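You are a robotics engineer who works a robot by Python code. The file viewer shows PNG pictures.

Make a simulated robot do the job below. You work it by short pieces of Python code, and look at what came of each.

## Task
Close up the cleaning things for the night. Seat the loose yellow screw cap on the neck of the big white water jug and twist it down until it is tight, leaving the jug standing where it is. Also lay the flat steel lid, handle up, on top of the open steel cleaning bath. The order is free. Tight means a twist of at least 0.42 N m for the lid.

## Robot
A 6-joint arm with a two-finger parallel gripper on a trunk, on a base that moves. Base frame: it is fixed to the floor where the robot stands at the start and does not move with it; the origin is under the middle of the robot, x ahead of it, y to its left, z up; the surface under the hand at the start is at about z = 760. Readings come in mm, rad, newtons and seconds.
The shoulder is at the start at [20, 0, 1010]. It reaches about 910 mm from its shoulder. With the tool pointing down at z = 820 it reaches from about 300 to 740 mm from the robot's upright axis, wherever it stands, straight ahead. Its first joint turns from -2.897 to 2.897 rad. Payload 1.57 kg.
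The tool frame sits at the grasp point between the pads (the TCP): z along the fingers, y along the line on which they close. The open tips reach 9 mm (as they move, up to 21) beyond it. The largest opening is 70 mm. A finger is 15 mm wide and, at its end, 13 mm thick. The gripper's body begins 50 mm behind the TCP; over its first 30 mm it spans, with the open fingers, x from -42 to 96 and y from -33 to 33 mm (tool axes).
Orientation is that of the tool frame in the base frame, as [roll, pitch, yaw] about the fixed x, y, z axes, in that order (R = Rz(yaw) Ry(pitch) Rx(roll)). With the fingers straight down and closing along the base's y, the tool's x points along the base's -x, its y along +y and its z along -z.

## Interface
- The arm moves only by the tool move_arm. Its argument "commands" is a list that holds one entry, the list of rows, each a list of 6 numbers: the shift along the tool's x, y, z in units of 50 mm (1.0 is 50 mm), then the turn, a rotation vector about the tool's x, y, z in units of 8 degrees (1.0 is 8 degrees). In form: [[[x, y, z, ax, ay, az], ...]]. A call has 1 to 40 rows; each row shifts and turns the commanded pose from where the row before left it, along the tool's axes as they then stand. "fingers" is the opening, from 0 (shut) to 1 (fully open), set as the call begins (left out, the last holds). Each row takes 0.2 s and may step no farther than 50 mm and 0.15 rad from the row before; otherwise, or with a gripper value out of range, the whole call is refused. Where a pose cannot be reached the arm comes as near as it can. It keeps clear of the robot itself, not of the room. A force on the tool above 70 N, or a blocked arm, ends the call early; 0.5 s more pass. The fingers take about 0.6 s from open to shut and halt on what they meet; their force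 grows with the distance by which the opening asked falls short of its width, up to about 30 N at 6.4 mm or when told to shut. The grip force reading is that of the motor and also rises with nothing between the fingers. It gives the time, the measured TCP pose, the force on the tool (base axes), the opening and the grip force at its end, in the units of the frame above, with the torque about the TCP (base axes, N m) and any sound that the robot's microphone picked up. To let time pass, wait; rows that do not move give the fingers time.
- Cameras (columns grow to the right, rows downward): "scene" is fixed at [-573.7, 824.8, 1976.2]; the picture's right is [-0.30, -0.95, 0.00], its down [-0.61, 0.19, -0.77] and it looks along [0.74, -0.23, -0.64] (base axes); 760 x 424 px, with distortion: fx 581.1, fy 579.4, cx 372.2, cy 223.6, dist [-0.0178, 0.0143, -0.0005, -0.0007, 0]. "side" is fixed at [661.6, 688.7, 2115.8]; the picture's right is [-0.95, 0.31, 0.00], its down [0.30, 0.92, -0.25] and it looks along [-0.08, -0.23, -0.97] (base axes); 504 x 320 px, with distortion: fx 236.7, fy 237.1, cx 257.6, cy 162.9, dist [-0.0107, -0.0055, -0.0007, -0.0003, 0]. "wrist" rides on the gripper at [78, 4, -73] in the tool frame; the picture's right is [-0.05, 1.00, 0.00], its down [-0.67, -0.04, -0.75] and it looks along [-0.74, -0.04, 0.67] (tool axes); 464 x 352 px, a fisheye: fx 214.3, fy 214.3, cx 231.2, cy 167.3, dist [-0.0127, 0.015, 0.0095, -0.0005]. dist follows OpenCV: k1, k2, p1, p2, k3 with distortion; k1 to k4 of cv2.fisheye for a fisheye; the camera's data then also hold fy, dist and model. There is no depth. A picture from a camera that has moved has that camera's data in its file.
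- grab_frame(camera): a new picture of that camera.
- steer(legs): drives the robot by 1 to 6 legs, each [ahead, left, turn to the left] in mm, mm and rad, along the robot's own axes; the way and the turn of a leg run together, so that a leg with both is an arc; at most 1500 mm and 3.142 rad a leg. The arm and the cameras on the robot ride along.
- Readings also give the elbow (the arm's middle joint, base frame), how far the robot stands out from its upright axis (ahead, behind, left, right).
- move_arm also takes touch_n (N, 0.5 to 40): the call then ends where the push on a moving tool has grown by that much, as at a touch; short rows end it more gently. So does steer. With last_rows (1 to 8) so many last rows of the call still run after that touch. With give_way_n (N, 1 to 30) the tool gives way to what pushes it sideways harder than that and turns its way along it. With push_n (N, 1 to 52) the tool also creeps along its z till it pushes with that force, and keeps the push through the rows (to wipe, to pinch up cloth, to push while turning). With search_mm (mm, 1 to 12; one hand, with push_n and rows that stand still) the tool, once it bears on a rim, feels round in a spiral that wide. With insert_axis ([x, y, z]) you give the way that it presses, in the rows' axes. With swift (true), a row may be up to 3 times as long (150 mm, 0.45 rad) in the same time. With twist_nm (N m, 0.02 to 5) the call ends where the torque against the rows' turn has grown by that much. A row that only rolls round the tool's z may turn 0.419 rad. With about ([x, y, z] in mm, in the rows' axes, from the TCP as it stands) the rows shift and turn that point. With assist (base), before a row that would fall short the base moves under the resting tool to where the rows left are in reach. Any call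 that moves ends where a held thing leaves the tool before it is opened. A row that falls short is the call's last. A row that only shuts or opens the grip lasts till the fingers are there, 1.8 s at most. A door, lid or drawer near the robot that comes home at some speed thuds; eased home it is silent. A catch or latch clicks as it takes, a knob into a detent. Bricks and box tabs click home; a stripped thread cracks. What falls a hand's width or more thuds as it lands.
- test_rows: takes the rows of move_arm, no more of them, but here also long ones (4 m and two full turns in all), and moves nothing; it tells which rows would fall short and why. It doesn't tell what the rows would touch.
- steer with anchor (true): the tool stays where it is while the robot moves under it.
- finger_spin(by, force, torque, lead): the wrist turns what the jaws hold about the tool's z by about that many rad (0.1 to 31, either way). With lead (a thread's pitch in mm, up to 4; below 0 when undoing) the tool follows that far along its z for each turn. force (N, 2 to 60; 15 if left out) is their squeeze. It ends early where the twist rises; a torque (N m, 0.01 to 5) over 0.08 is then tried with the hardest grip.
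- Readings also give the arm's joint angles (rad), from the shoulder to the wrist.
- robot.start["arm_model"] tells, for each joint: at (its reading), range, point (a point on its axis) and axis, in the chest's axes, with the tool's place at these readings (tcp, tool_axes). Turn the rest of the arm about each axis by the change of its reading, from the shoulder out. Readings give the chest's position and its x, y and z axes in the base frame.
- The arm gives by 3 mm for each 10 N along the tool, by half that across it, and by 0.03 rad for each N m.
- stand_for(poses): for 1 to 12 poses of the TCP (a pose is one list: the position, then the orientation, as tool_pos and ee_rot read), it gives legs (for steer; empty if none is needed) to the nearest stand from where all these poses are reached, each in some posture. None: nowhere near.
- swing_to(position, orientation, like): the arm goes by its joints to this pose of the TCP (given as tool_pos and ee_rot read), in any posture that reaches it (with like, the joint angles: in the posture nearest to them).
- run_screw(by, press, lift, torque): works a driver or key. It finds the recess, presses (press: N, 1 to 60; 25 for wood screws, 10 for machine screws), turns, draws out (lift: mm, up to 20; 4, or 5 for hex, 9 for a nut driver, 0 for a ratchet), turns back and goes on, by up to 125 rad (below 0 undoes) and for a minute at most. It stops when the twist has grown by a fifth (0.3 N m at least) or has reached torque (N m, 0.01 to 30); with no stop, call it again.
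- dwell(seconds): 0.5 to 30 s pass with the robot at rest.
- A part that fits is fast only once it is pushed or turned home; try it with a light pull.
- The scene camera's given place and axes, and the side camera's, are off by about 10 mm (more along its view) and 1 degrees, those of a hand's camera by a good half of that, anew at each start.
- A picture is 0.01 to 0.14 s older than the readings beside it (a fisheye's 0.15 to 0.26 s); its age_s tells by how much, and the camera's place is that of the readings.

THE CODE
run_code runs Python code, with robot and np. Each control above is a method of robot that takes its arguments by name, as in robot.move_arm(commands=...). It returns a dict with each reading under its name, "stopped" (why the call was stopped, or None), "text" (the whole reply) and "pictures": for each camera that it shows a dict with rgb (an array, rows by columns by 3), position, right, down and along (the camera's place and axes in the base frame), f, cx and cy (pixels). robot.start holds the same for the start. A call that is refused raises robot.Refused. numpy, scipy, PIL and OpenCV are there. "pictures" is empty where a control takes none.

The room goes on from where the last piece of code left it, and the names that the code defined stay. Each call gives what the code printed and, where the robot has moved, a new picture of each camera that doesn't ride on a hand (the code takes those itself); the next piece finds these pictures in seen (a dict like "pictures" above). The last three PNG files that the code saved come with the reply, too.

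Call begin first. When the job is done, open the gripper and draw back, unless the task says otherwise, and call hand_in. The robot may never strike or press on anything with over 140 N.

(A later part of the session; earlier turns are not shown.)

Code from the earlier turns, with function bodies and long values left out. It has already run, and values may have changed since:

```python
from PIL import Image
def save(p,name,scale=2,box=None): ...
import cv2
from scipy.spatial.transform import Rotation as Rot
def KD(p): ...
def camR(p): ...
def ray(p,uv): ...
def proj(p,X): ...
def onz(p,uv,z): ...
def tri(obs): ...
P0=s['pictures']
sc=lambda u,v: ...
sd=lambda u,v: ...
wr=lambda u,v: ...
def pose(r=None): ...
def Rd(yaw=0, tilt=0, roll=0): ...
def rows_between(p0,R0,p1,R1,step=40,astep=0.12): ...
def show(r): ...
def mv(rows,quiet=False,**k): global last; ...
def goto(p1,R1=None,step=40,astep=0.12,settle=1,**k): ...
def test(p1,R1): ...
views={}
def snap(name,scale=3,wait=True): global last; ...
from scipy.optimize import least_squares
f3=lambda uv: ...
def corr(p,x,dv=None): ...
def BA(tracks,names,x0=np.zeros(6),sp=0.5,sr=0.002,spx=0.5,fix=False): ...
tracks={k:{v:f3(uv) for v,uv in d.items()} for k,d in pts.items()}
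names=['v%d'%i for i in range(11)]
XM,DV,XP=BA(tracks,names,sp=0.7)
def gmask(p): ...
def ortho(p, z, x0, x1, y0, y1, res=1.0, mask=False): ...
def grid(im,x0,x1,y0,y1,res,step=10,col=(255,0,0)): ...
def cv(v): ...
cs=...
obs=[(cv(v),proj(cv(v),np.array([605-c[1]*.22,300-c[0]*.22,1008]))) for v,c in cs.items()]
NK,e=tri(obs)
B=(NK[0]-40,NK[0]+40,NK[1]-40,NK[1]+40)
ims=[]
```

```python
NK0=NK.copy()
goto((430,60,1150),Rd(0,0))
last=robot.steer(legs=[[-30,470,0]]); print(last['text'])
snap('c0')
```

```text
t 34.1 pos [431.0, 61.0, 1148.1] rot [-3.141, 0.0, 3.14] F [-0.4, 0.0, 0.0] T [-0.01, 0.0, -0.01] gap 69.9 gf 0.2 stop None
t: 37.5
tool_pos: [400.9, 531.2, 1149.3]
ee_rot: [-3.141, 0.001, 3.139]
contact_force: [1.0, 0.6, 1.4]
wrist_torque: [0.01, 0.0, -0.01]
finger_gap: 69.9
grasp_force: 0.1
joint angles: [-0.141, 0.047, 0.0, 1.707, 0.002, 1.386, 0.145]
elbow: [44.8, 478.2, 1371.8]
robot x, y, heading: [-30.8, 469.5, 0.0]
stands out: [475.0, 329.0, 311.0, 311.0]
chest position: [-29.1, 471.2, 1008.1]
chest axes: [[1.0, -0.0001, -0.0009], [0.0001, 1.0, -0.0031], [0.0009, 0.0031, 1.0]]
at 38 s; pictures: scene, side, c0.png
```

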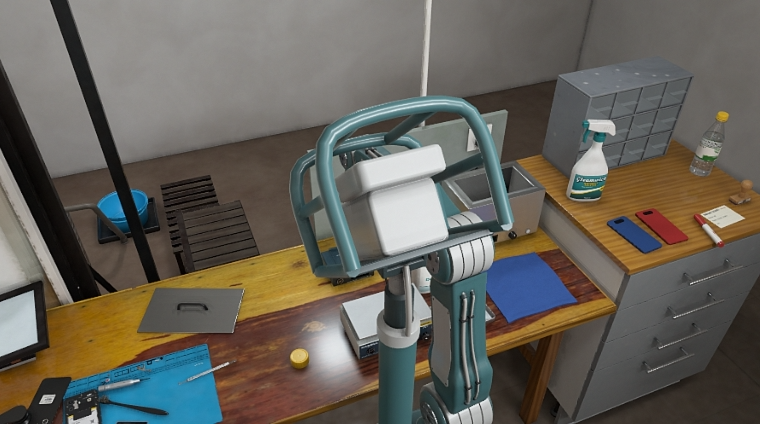

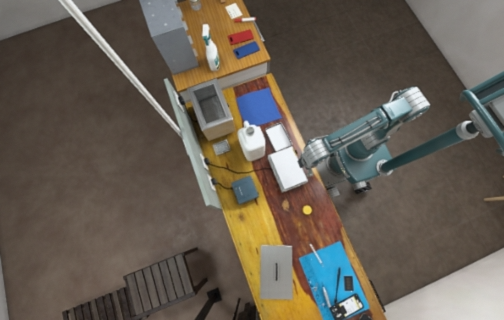

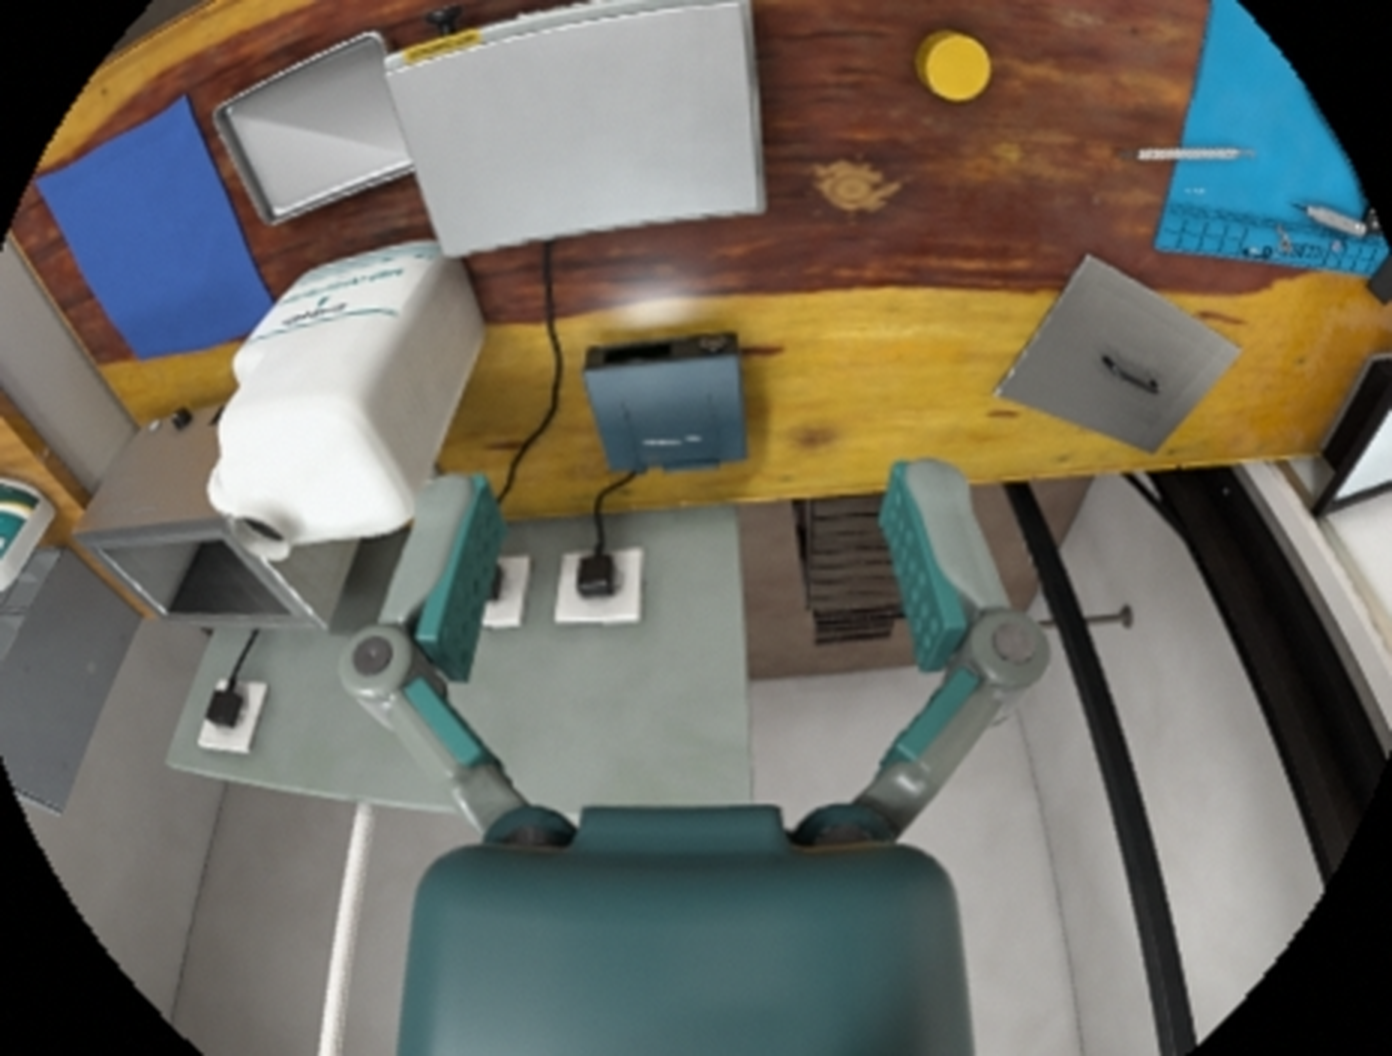

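```python
def neckviews(ns,C,r=20.5,z=None,half=40,res=0.22):
    z=C[2] if z is None else z
    B=(C[0]-half,C[0]+half,C[1]-half,C[1]+half); ims=[]
    for v in ns:
        im=ortho(cv(v),z,*B,res); cv2.putText(im,v,(5,20),0,0.7,(0,0,255),2)
        for a in np.arange(0,360,10): cv2.circle(im,(int(round(half/res+r/res*np.cos(np.radians(a)))),int(round(half/res+r/res*np.sin(np.radians(a))))),1,(255,0,0),-1)
        ims.append(im)
    if len(ims)>4:
        while len(ims)%4: ims.append(ims[0]*0)
        out=np.vstack([np.hstack(ims[i:i+4]) for i in range(0,len(ims),4)])
    else: out=np.hstack(ims)
    Image.fromarray(out).save('a.png')
goto((562,254,1100),Rd(-20,0)); 
goto((562,254,1070),Rd(-20,0)); snap('n0')
goto((562,254,1070),Rd(-110,0)); snap('n1')
goto((562,254,1070),Rd(-170,0)); snap('n2')
goto((562,254,1070),Rd(-50,0))
goto((562,254,1070),Rd(70,0)); snap('n3')
neckviews(['n0','n1','n2','n3'],NK)
```

```text
t 41.0 pos [562.0, 254.2, 1100.6] rot [-3.141, 0.0, 2.795] F [-0.3, -0.3, -0.1] T [0.02, 0.02, 0.01] gap 69.9 gf 0.0 stop None
t 41.7 pos [560.2, 254.7, 1070.0] rot [3.14, 0.0, 2.795] F [0.2, 0.0, 0.6] T [0.03, -0.01, 0.02] gap 69.9 gf 0.0 stop None
t 45.7 pos [562.6, 254.5, 1068.9] rot [-3.14, 0.004, 1.221] F [0.6, 0.2, 0.1] T [-0.01, 0.03, 0.04] gap 69.9 gf 0.0 stop None
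t 48.5 pos [562.3, 253.4, 1071.3] rot [-3.142, -0.002, 0.166] F [0.3, 0.3, 0.0] T [0.02, 0.02, 0.01] gap 69.9 gf 0.0 stop None
t 53.0 pos [562.5, 254.4, 1068.0] rot [-3.14, -0.003, 2.274] F [0.0, 0.4, 0.4] T [0.02, 0.01, 0.01] gap 69.9 gf 0.1 stop None
t 56.9 pos [563.8, 253.1, 1070.6] rot [-3.139, 0.001, -1.919] F [-1.2, 0.3, -0.3] T [0.01, 0.01, 0.0] gap 69.9 gf 0.0 stop None
at 57 s; pictures: scene, side, n2.png, n3.png, a.png
```

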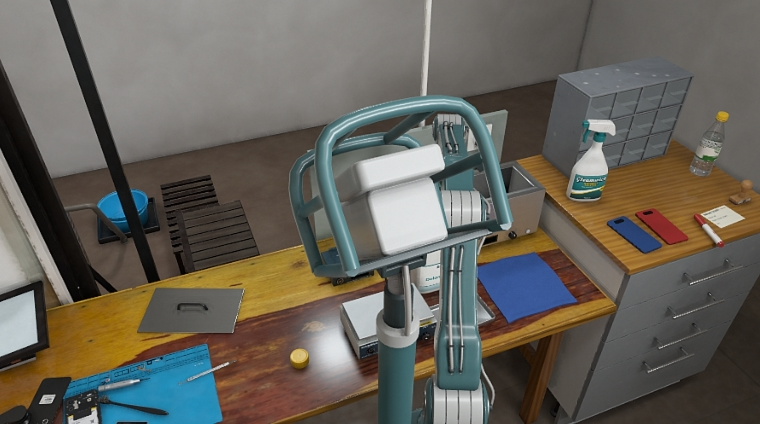

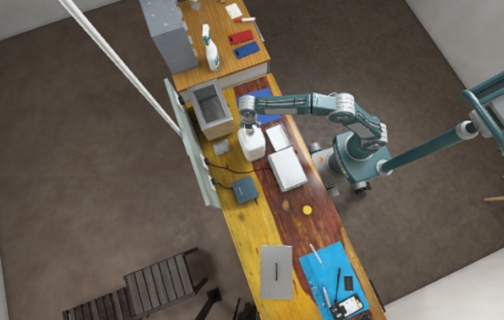

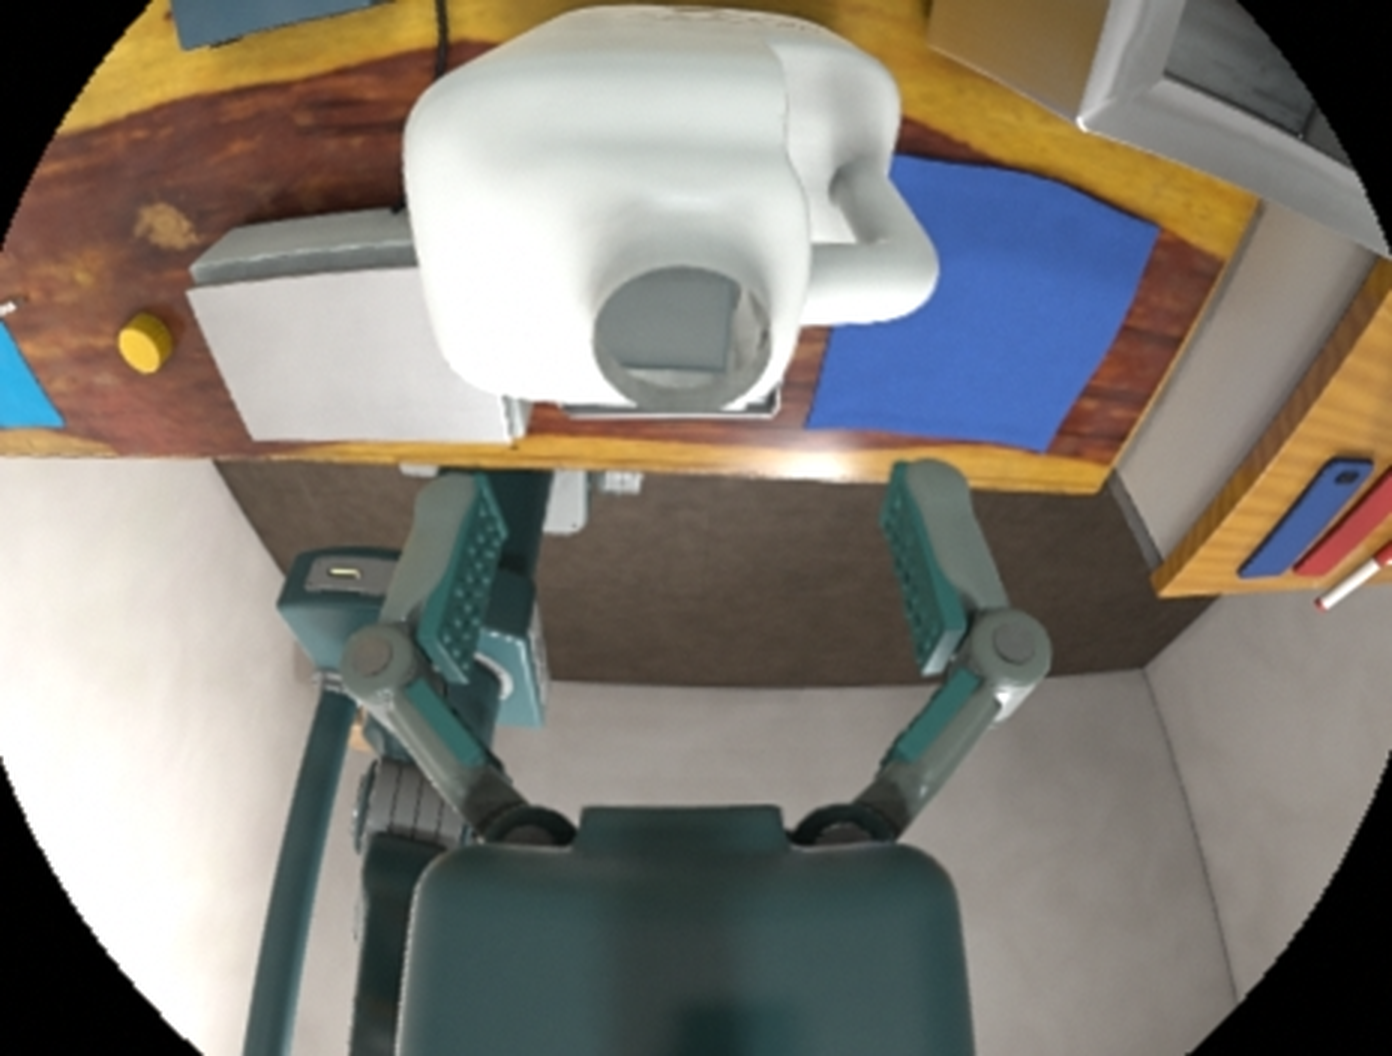

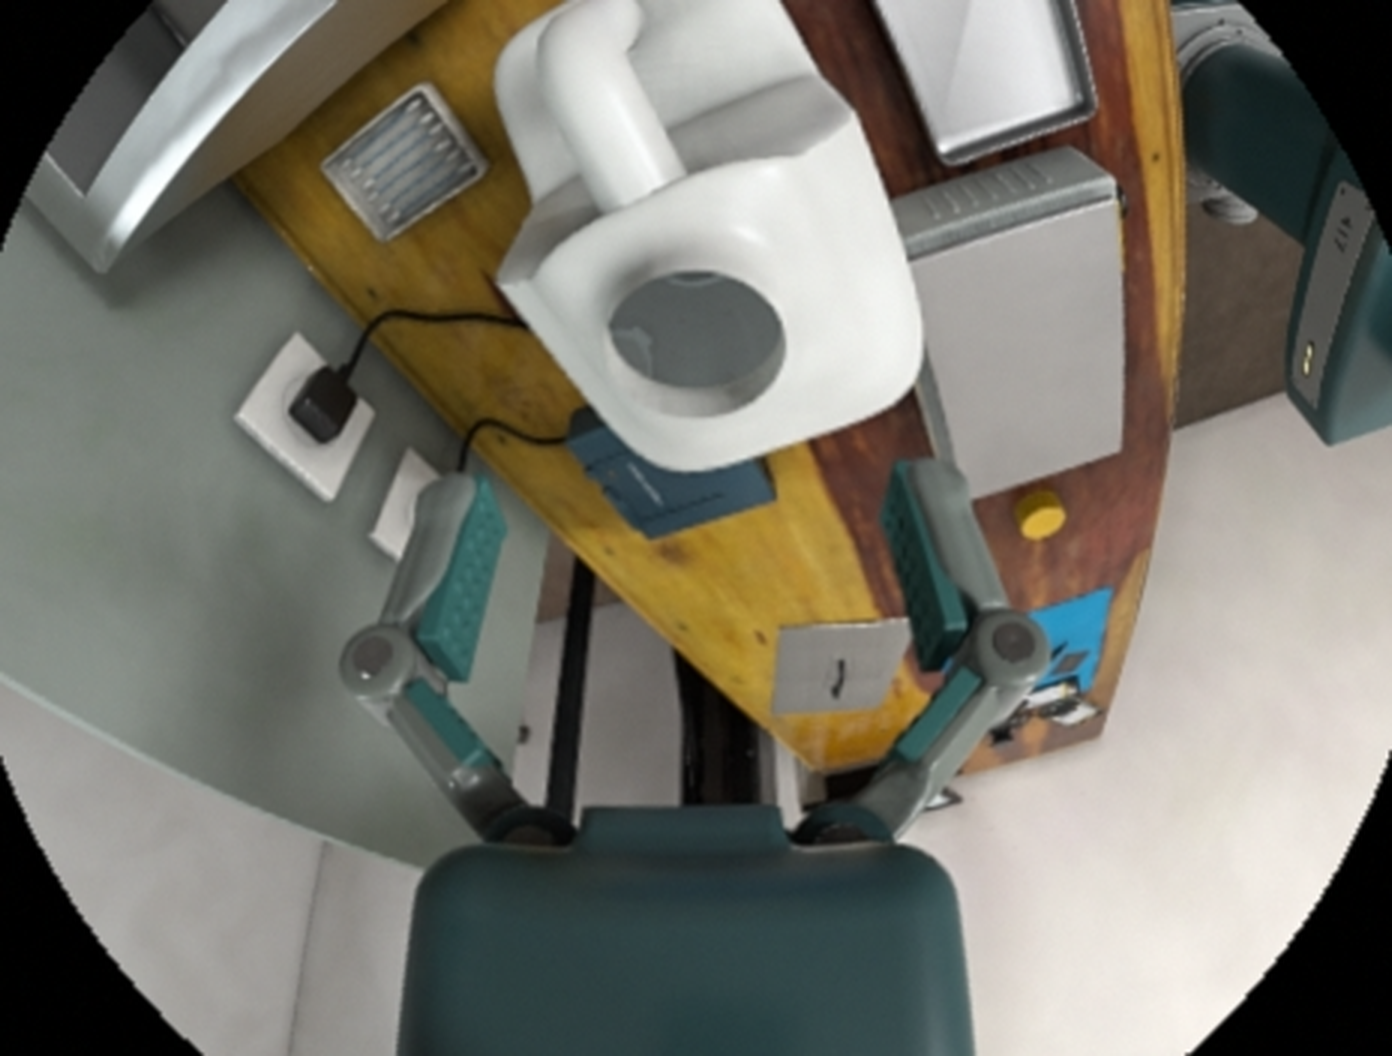

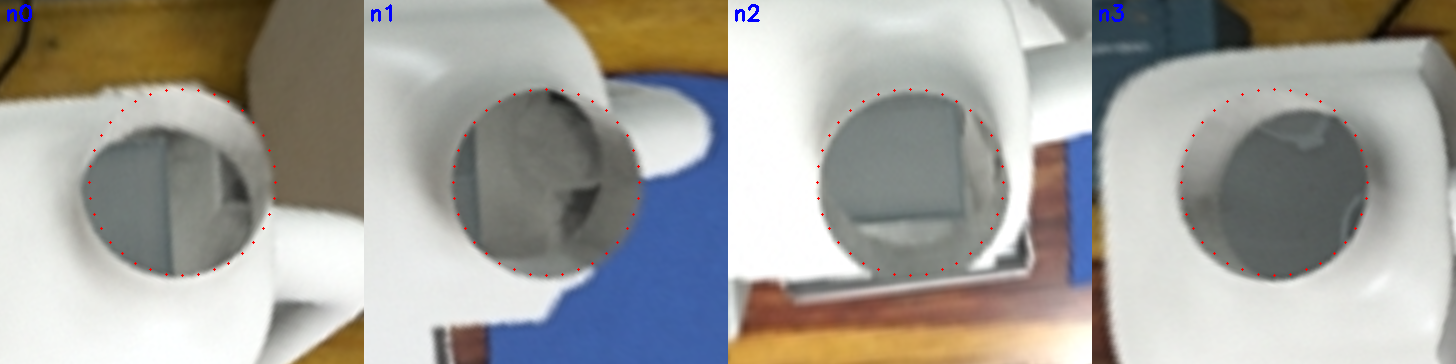

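```python
NK=np.array([561.8,254.4,1017.6])
goto((540,330,1110),Rd(20,0))
goto((380,705,1080),Rd(20,0))
goto((380,705,860),Rd(20,0)); snap('k0')
goto((380,705,860),Rd(110,0)); snap('k1')
goto((380,705,860),Rd(-70,0)); snap('k2')
```

```text
t 59.7 pos [538.6, 330.7, 1111.2] rot [3.141, 0.001, -2.798] F [0.8, 0.1, 0.0] T [0.01, -0.03, 0.01] gap 69.9 gf 0.0 stop None
t 63.1 pos [380.3, 703.8, 1078.3] rot [3.141, -0.006, -2.789] F [0.1, 0.3, -0.8] T [-0.01, 0.01, 0.0] gap 69.9 gf 0.1 stop None
t 65.7 pos [380.4, 707.6, 860.7] rot [-3.141, 0.004, -2.795] F [-0.6, 0.3, 0.1] T [0.02, 0.02, 0.01] gap 69.9 gf 0.0 stop None
t 69.4 pos [380.3, 702.6, 857.9] rot [3.14, -0.003, -1.221] F [0.6, 0.1, 0.3] T [-0.01, 0.01, -0.02] gap 69.9 gf 0.1 stop None
t 75.7 pos [380.1, 706.2, 861.3] rot [3.139, 0.0, 1.92] F [0.1, 0.4, 0.5] T [-0.01, -0.02, 0.01] gap 69.9 gf 0.1 stop None
at 76 s; pictures: scene, side, k0.png, k1.png, k2.png
```

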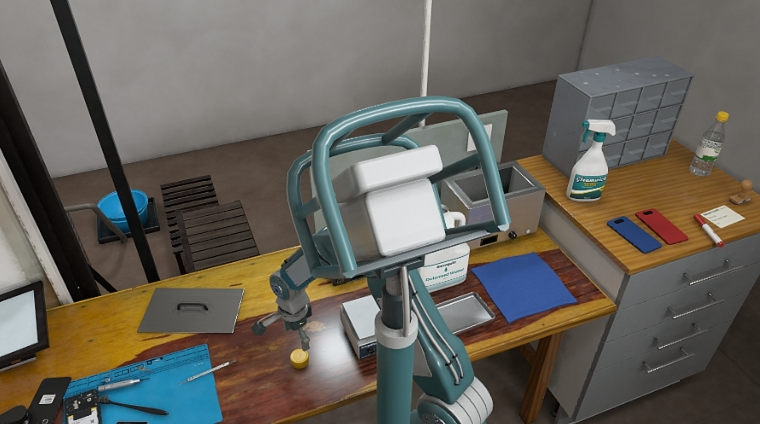

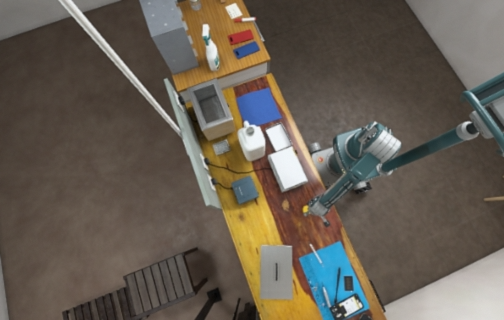

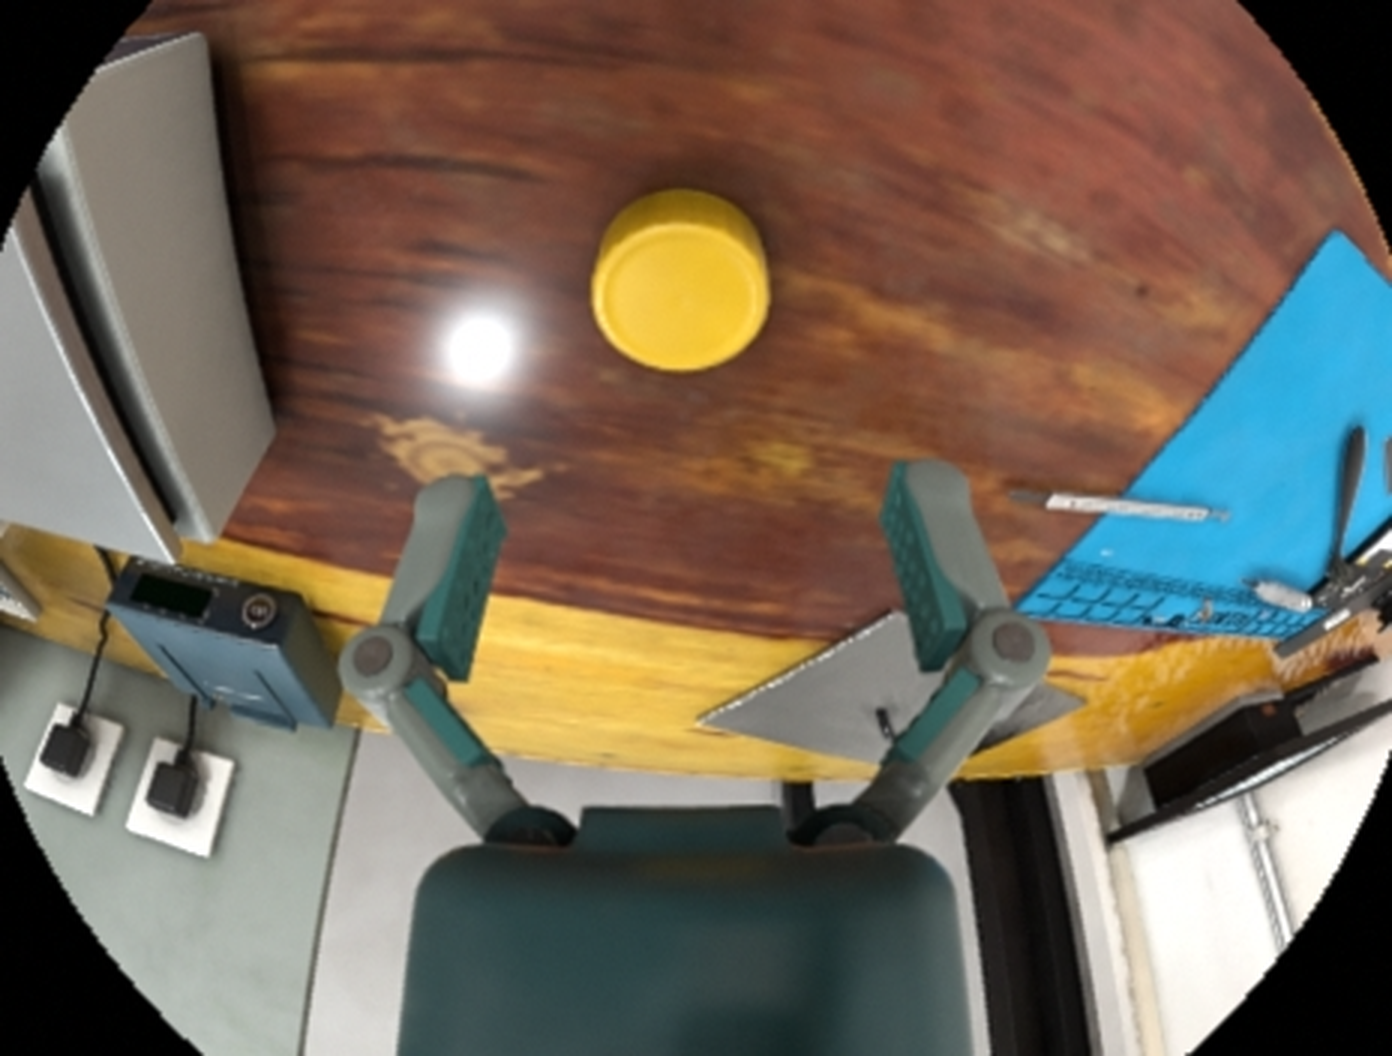

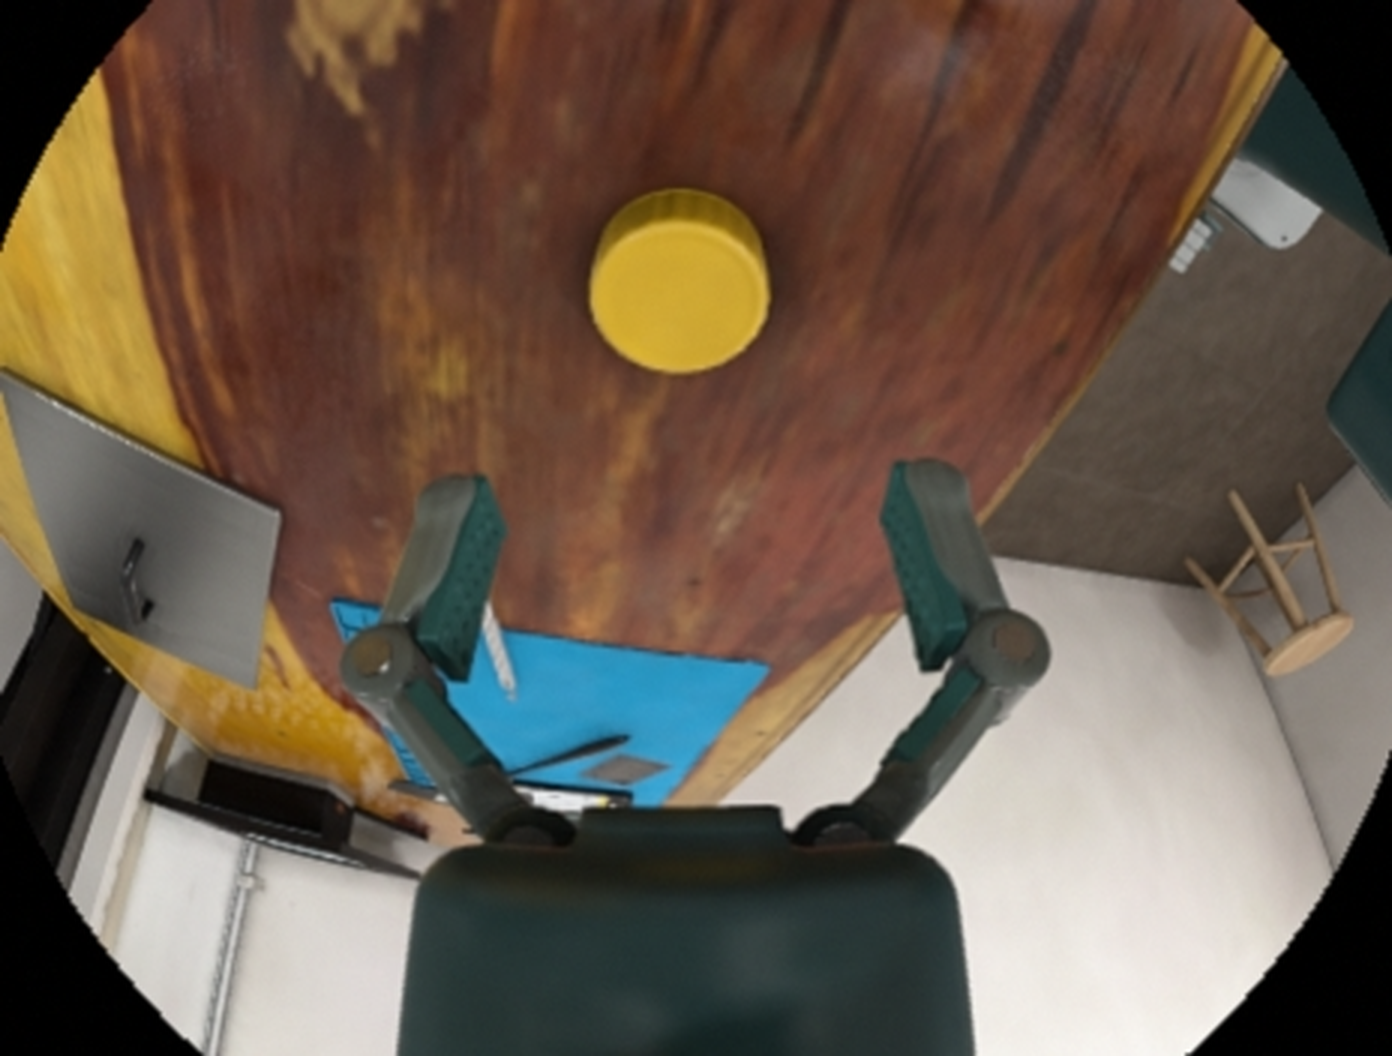

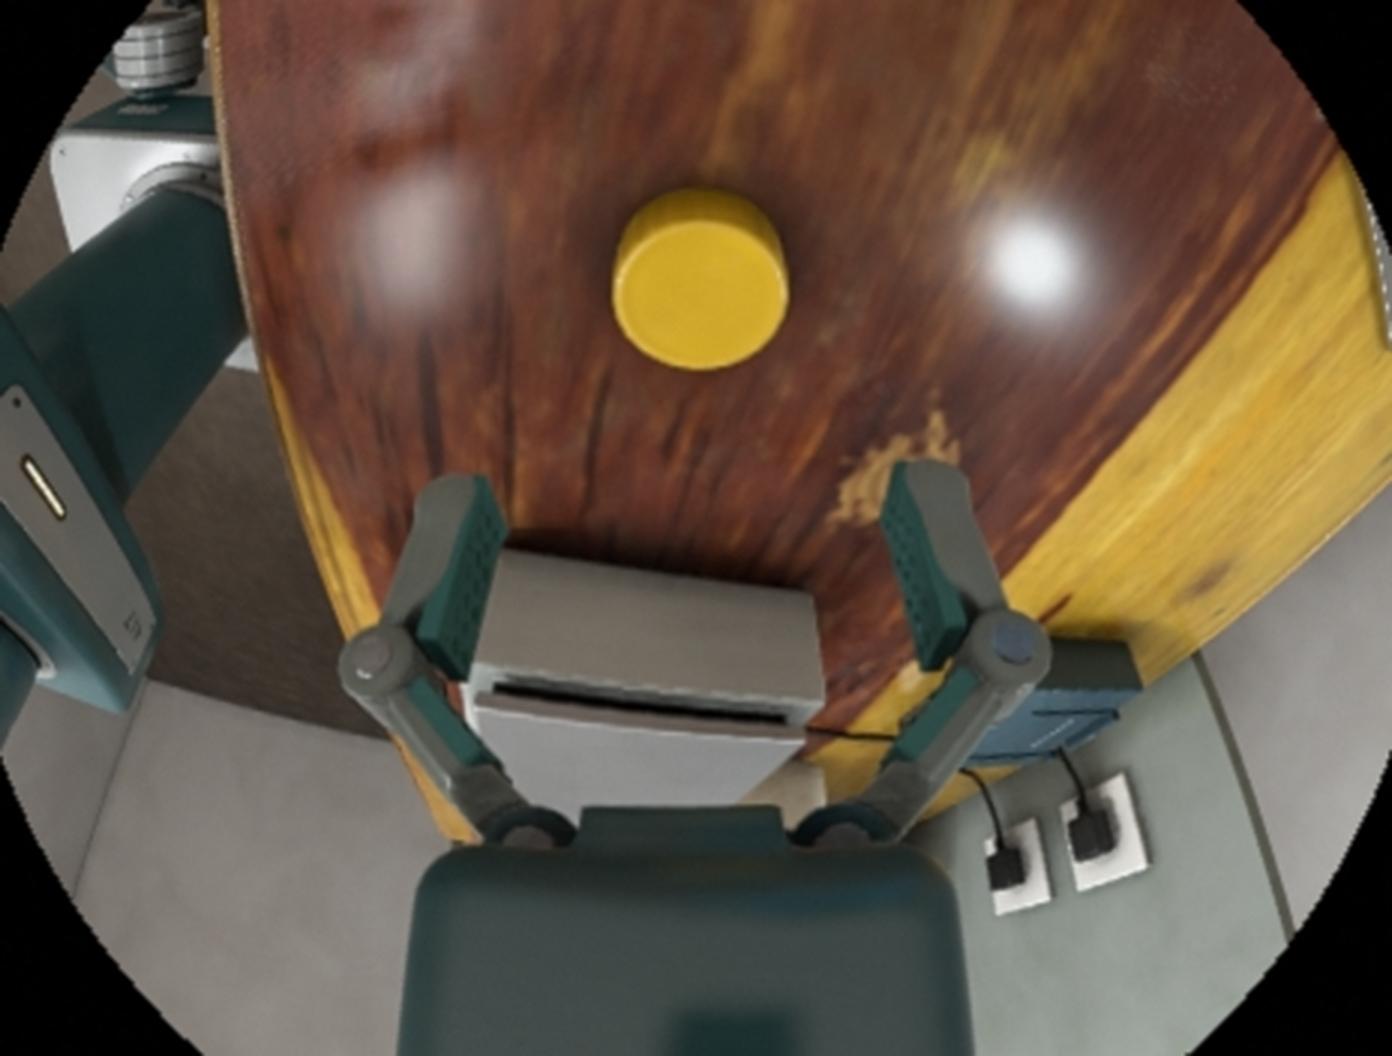

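```python
def capcontour(p,seed,thr=None):
    im=cv2.resize(np.asarray(p['rgb']).astype(np.uint8),None,fx=4,fy=4,interpolation=cv2.INTER_CUBIC).astype(float)
    r,g,b=im[...,0],im[...,1],im[...,2]
    m=((g-b>55)&(g>0.62*r)).astype(np.uint8)
    m=cv2.morphologyEx(m,cv2.MORPH_OPEN,np.ones((5,5)))
    n,l=cv2.connectedComponents(m); lab=l[int(seed[1]*4),int(seed[0]*4)]
    c=max(cv2.findContours((l==lab).astype(np.uint8),cv2.RETR_EXTERNAL,cv2.CHAIN_APPROX_NONE)[0],key=len)[:,0]
    return (c+.5)/4-.5
A=np.radians(np.arange(0,360,6))
def cylsil(p,x,y,r,z0,z1):
    ring=np.c_[x+r*np.cos(A),y+r*np.sin(A)]
    P=np.r_[np.c_[ring,np.full(len(A),z0)],np.c_[ring,np.full(len(A),z1)]]
    return proj(p,P)
dirs=np.c_[np.cos(A),np.sin(A)]
cons={v:capcontour(views[v],f3((690,290))) for v in ['k0','k1','k2']}
def res(z):
    return np.concatenate([(cylsil(cv(v),*z)@dirs.T).max(0)-(c@dirs.T).max(0) for v,c in cons.items()])
r=least_squares(res,[380,705,23,762,782]);print(r.x,np.std(r.fun))
CAP=r.x
# table height
def ncc(a,b,m):
    a=cv2.GaussianBlur(a,(0,0),1)-cv2.GaussianBlur(a,(0,0),6);b=cv2.GaussianBlur(b,(0,0),1)-cv2.GaussianBlur(b,(0,0),6)
    a=np.clip(a,-10,10)[m];b=np.clip(b,-10,10)[m]; return (a*b).sum()/np.sqrt((a*a).sum()*(b*b).sum())
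for z in np.arange(756,771,1.5):
    o=[ortho(cv(v),z,300,470,620,790,0.7,True) for v in ['k1','k2','k0']]
    m=(o[0][1]>0)&(o[1][1]>0); yy,xx=np.mgrid[:m.shape[0],:m.shape[1]]; m&=np.hypot(470-yy*.7-380,790-xx*.7-705)>45
    m=cv2.erode(m.astype(np.uint8),np.ones((9,9)))>0
    print(z,round(ncc(o[0][0][...,0].astype(np.float32),o[1][0][...,0].astype(np.float32),m),3))
neckviews(['k0','k1','k2'],np.array([CAP[0],CAP[1],CAP[4]]),r=CAP[2])
# finger geometry in the tool frame
p=cv('k0')
for nm,uv in dict(Ltip_near=(486,476),Ltip_far=(507,531),Rtip_near=(896,463),Rtip_far=(880,517),Lpiv=(372,656),Rpiv=(1014,642)).items():
    d=p['tR'].T@ray(p,f3(uv)); o=np.array([78.7,4.2,-73.7])+(p['tR'].T@camR(p))@XM[:3]
    yy=-35 if nm[0]=='L' else 35
    print(nm,o+d*(yy-o[1])/d[1])
print(o)
```

```text
[383.75 704.22  23.16 763.05 782.96] 1.6023069496147473
756.0 -0.296
757.5 -0.285
759.0 -0.239
760.5 -0.165
762.0 -0.077
763.5 0.007
765.0 0.075
766.5 0.132
768.0 0.186
769.5 0.235
Ltip_near [  7.01 -35.     6.52]
Ltip_far [ -7.86 -35.     6.11]
Rtip_near [11.78 35.    1.68]
Rtip_far [-3.06 35.    2.87]
Lpiv [ 23.39 -35.   -38.73]
Rpiv [ 30.66  35.   -42.34]
[ 83.81   6.06 -70.24]
at 76 s; pictures: a.png
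```

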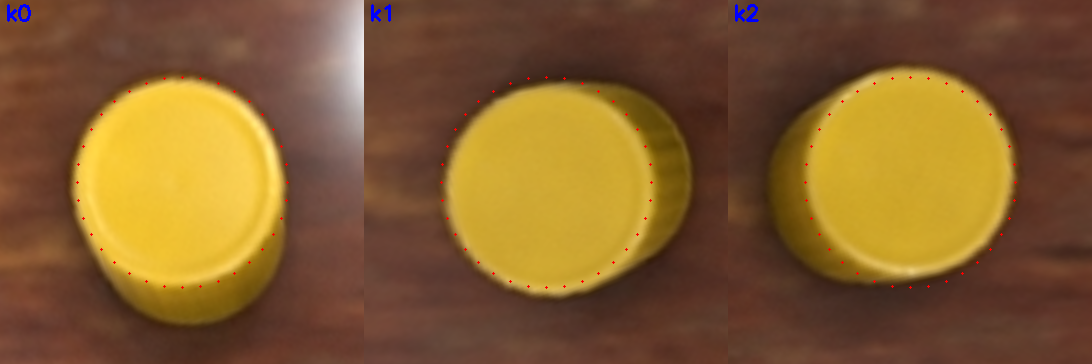

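```python
goto((383.7,704.3,830),Rd(20,0))
goto((383.7,704.3,785),Rd(20,0),step=15); snap('k3')
p0,R0=pose()
r=mv(rows_between(p0,R0,np.array([383.7,704.3,760]),Rd(20),step=1.5),touch_n=3)
print(r['text'])
r=robot.dwell(seconds=0.6); last=r; print(r['text'])
snap('k4')
```

```text
t 79.4 pos [383.5, 704.1, 830.2] rot [-3.138, -0.002, -2.792] F [-0.5, -0.6, 0.5] T [0.01, 0.0, 0.0] gap 69.9 gf 0.1 stop None
t 80.6 pos [384.1, 704.0, 784.4] rot [3.136, 0.001, -2.793] F [-0.6, -0.2, -0.5] T [0.0, -0.01, -0.01] gap 69.9 gf 0.0 stop None
t 84.3 pos [385.7, 704.8, 769.6] rot [3.14, 0.003, -2.792] F [0.2, -0.5, 1.9] T [0.05, 0.03, -0.02] gap 70.1 gf 0.4 stop stopped in row 13: the force on the tool changed by as much as was asked; the commanded pose now lies on the row's line, as far along as the tool got
t: 84.3
tool_pos: [385.7, 704.8, 769.6]
ee_rot: [3.14, 0.003, -2.792]
contact_force: [0.2, -0.5, 1.9]
wrist_torque: [0.05, 0.03, -0.02]
finger_gap: 70.1
grasp_force: 0.4
joint angles: [-0.538, 0.695, 0.0, 1.976, -0.002, 0.464, 0.19]
elbow: [217.7, 601.1, 1265.6]
joints allow a turn about the tool's z of: [2.793, -3.142]
robot x, y, heading: [-30.8, 469.1, 0.0]
stands out: [473.0, 330.0, 311.0, 311.0]
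chest position: [-28.3, 470.9, 1009.3]
chest axes: [[1.0, -0.0001, -0.0012], [0.0001, 1.0, -0.0017], [0.0012, 0.0017, 1.0]]
stopped in row 13: the force on the tool changed by as much as was asked; the commanded pose now lies on the row's line, as far along as the tool got
t: 84.9
tool_pos: [385.6, 704.7, 769.5]
ee_rot: [3.14, 0.003, -2.792]
contact_force: [1.2, 0.2, 1.6]
mean force: [0.95, -0.32, 0.99]
wrist_torque: [0.04, -0.02, -0.01]
finger_gap: 70.1
grasp_force: 0.6
joint angles: [-0.538, 0.695, 0.0, 1.977, 0.0, 0.464, 0.188]
elbow: [217.7, 601.1, 1265.6]
robot x, y, heading: [-30.8, 469.1, 0.0]
stands out: [473.0, 330.0, 311.0, 311.0]
chest position: [-28.3, 470.9, 1009.3]
chest axes: [[1.0, -0.0001, -0.0012], [0.0001, 1.0, -0.0017], [0.0012, 0.0017, 1.0]]
at 85 s; pictures: scene, side, k3.png, k4.png
```

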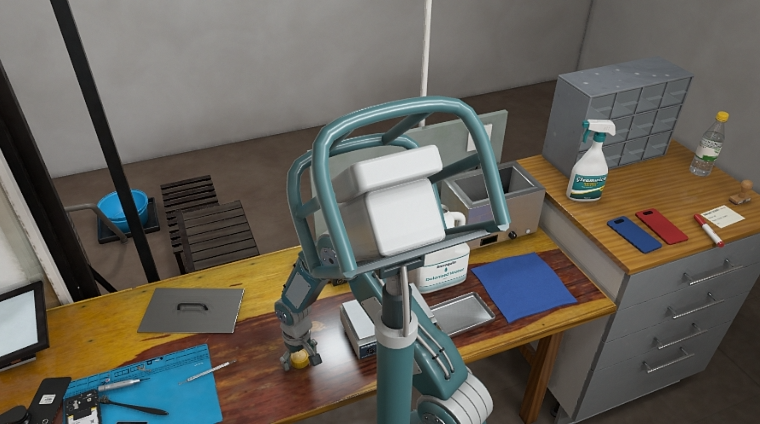

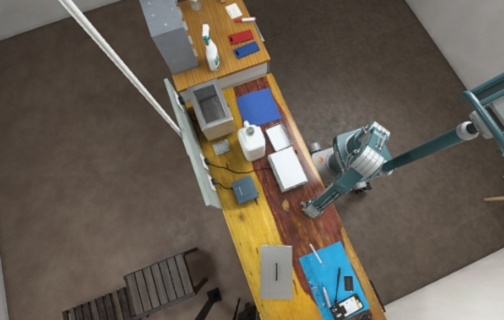

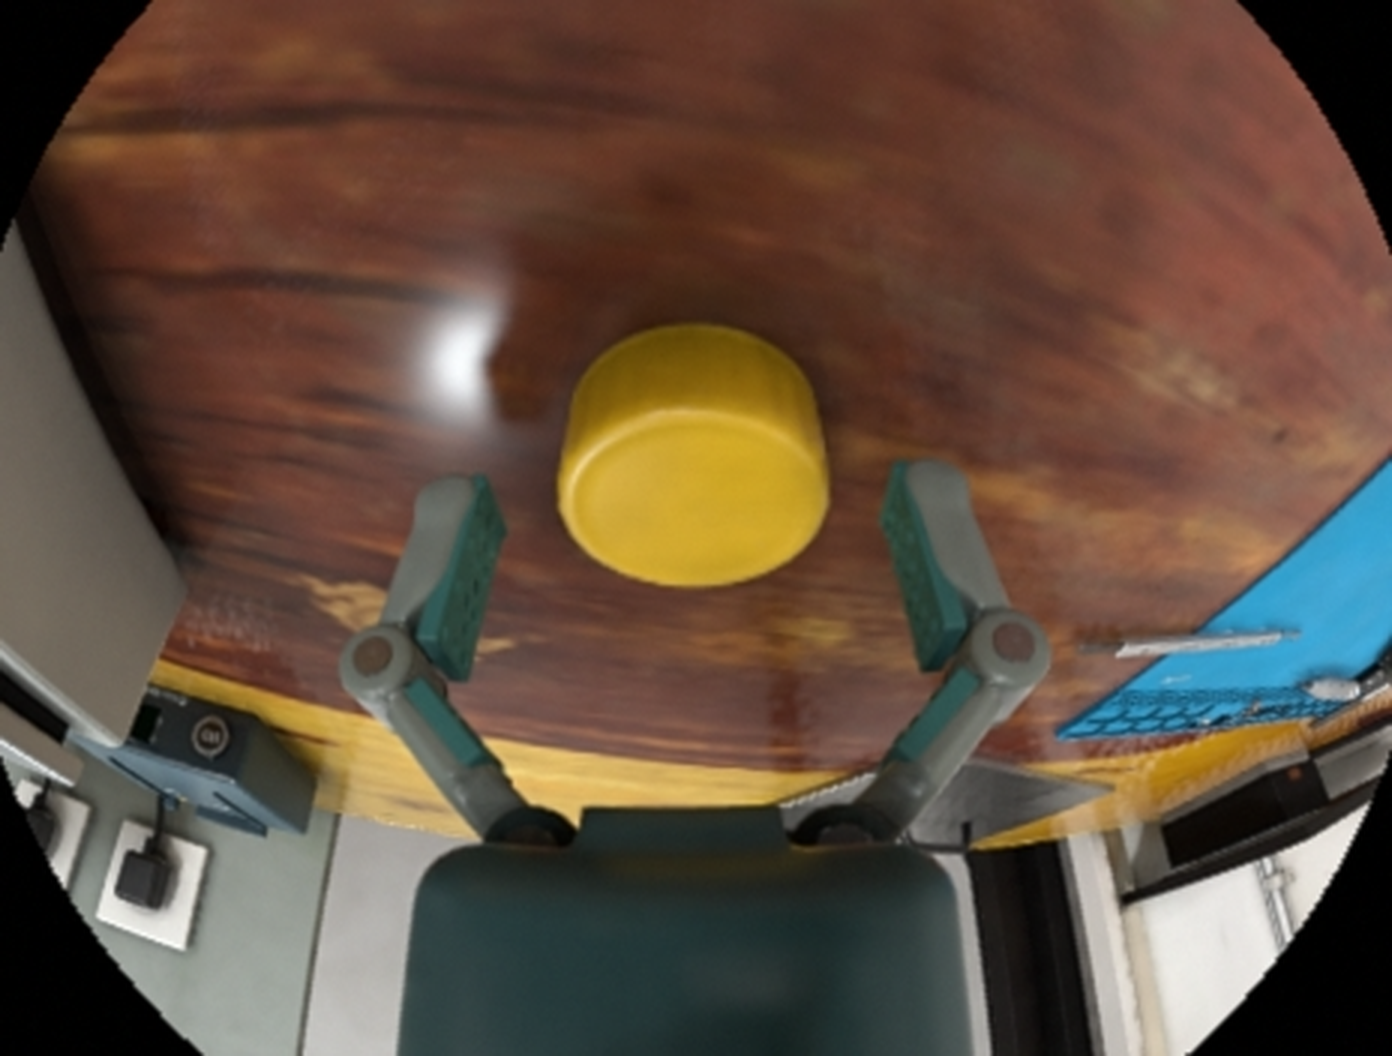

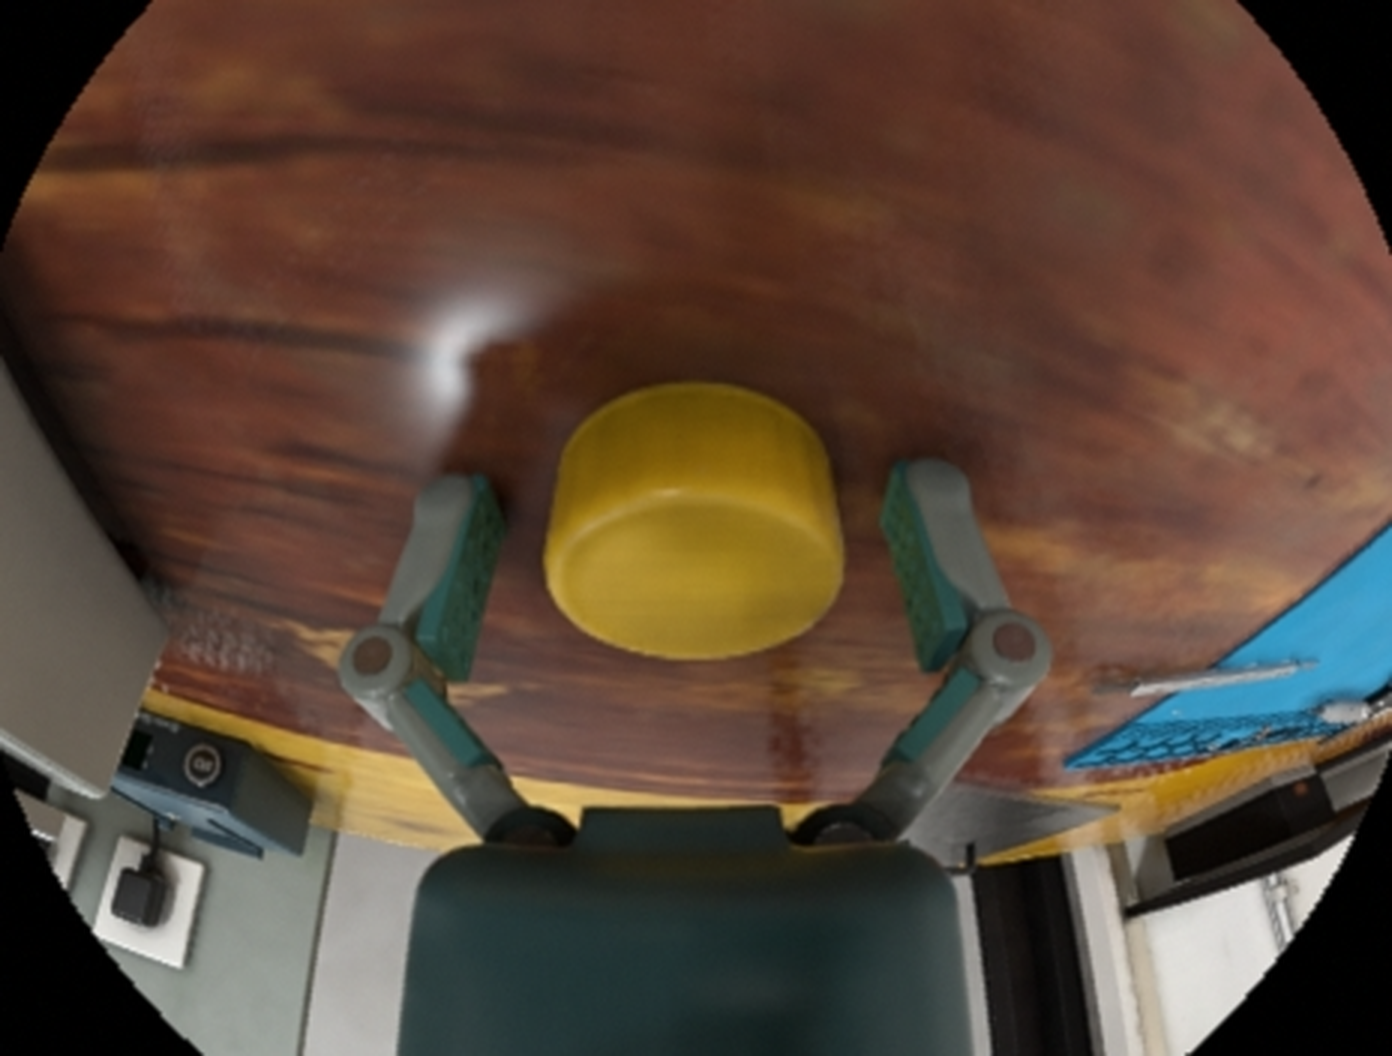

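```python
goto((383.7,704.3,781.5),Rd(20,0),step=5); snap('k5')
NOM=np.mean([p['tR'].T@(p['position']-p['tp']) for p in views.values()],0); NOMR=Rot.from_matrix([p['tR'].T@camR(p) for p in views.values()]).mean().as_matrix()
print(NOM, np.std([p['tR'].T@(p['position']-p['tp']) for p in views.values()],0))
def cam_from(p,o,rv,dv=np.zeros(3)):
    # average the two readings of the hand's pose
    Rt=Rot.from_matrix([p['tR'],camR(p)@NOMR.T]).mean().as_matrix()
    tp=0.5*(p['tp']+p['position']-Rt@NOM)+dv
    q=dict(p); q['position']=tp+Rt@o; q['right'],q['down'],q['along']=(Rt@NOMR@Rot.from_rotvec(rv).as_matrix()).T; q['tp2']=tp;q['tR2']=Rt
    return q
ks=['k0','k1','k2','k3','k4','k5']
for v,sd_ in [('k3',(690,490)),('k4',(690,560)),('k5',(690,490))]: cons[v]=capcontour(views[v],f3(sd_))
def res(z):
    out=[((cylsil(cam_from(views[v],z[4:7],z[7:10],z[10+3*i:13+3*i]),z[0],z[1],z[2],760.6,z[3])@dirs.T).max(0)-(cons[v]@dirs.T).max(0))/1.5 for i,v in enumerate(ks)]
    out.append(z[10:]/0.6); out.append((z[7:10]-XM[3:])/0.002); out.append((z[4:7]-[83,5,-68])/[1.5,0.5,3])
    return np.concatenate(out)
r=least_squares(res,np.r_[383.7,704.3,23,780,83,5,-68,XM[3:],np.zeros(18)]);print(r.x[:7],np.degrees(r.x[7:10]),r.x[10:].reshape(-1,3),np.std(r.fun[:360])*1.5)
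MO=r.x[4:7].copy();MR=r.x[7:10].copy();CAP=r.x[:4].copy()
def cv(v): return cam_from(views[v],MO,MR)
def toolcam(p):
    q=dict(p);q['position']=MO;q['right'],q['down'],q['along']=(NOMR@Rot.from_rotvec(MR).as_matrix()).T;return q
for v in ['k3','k4','k5']:
    q=toolcam(views[v])
    rr=least_squares(lambda z:(cylsil(q,z[0],z[1],CAP[2],z[2],z[2]+CAP[3]-760.6)@dirs.T).max(0)-(cons[v]@dirs.T).max(0),[0,0,0]);print(v,rr.x,np.std(rr.fun))
p=toolcam(views['k0'])
for nm,uv in dict(Ltip_near=(486,476),Ltip_far=(507,531),Rtip_near=(896,463),Rtip_far=(880,517)).items():
    d=ray(p,f3(uv)); yy=-35 if nm[0]=='L' else 35
    print(nm,MO+d*(yy-MO[1])/d[1])
```

```text
t 86.3 pos [382.8, 704.7, 781.1] rot [-3.142, 0.003, -2.792] F [-1.1, -0.1, -0.1] T [0.02, -0.02, -0.01] gap 69.6 gf 0.1 stop None
[ 78.49   4.14 -73.63] [1.02 0.96 0.55]
[383.53 703.96  23.05 781.51  83.58   4.78 -68.29] [-0.07  0.16 -0.32] [[-0.03 -0.5  -0.45]
 [ 0.11  0.14  0.1 ]
 [-0.04  0.04  0.3 ]
 [ 0.71  0.05  0.12]
 [-0.57 -0.48  0.24]
 [-0.19  0.75 -0.3 ]] 0.28901452813925643
k3 [1.69 0.31 3.45] 0.23561407293897926
k4 [  0.81   0.3  -11.76] 0.35507775943819037
k5 [-0.15 -0.66 -0.62] 0.24158242765197377
Ltip_near [  8.88 -35.     6.16]
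Ltip_far [ -5.59 -35.     5.76]
Rtip_near [ 8.5 35.   6.5]
Rtip_far [-6.91 35.    7.69]
at 87 s; pictures: scene, side, k5.png
```

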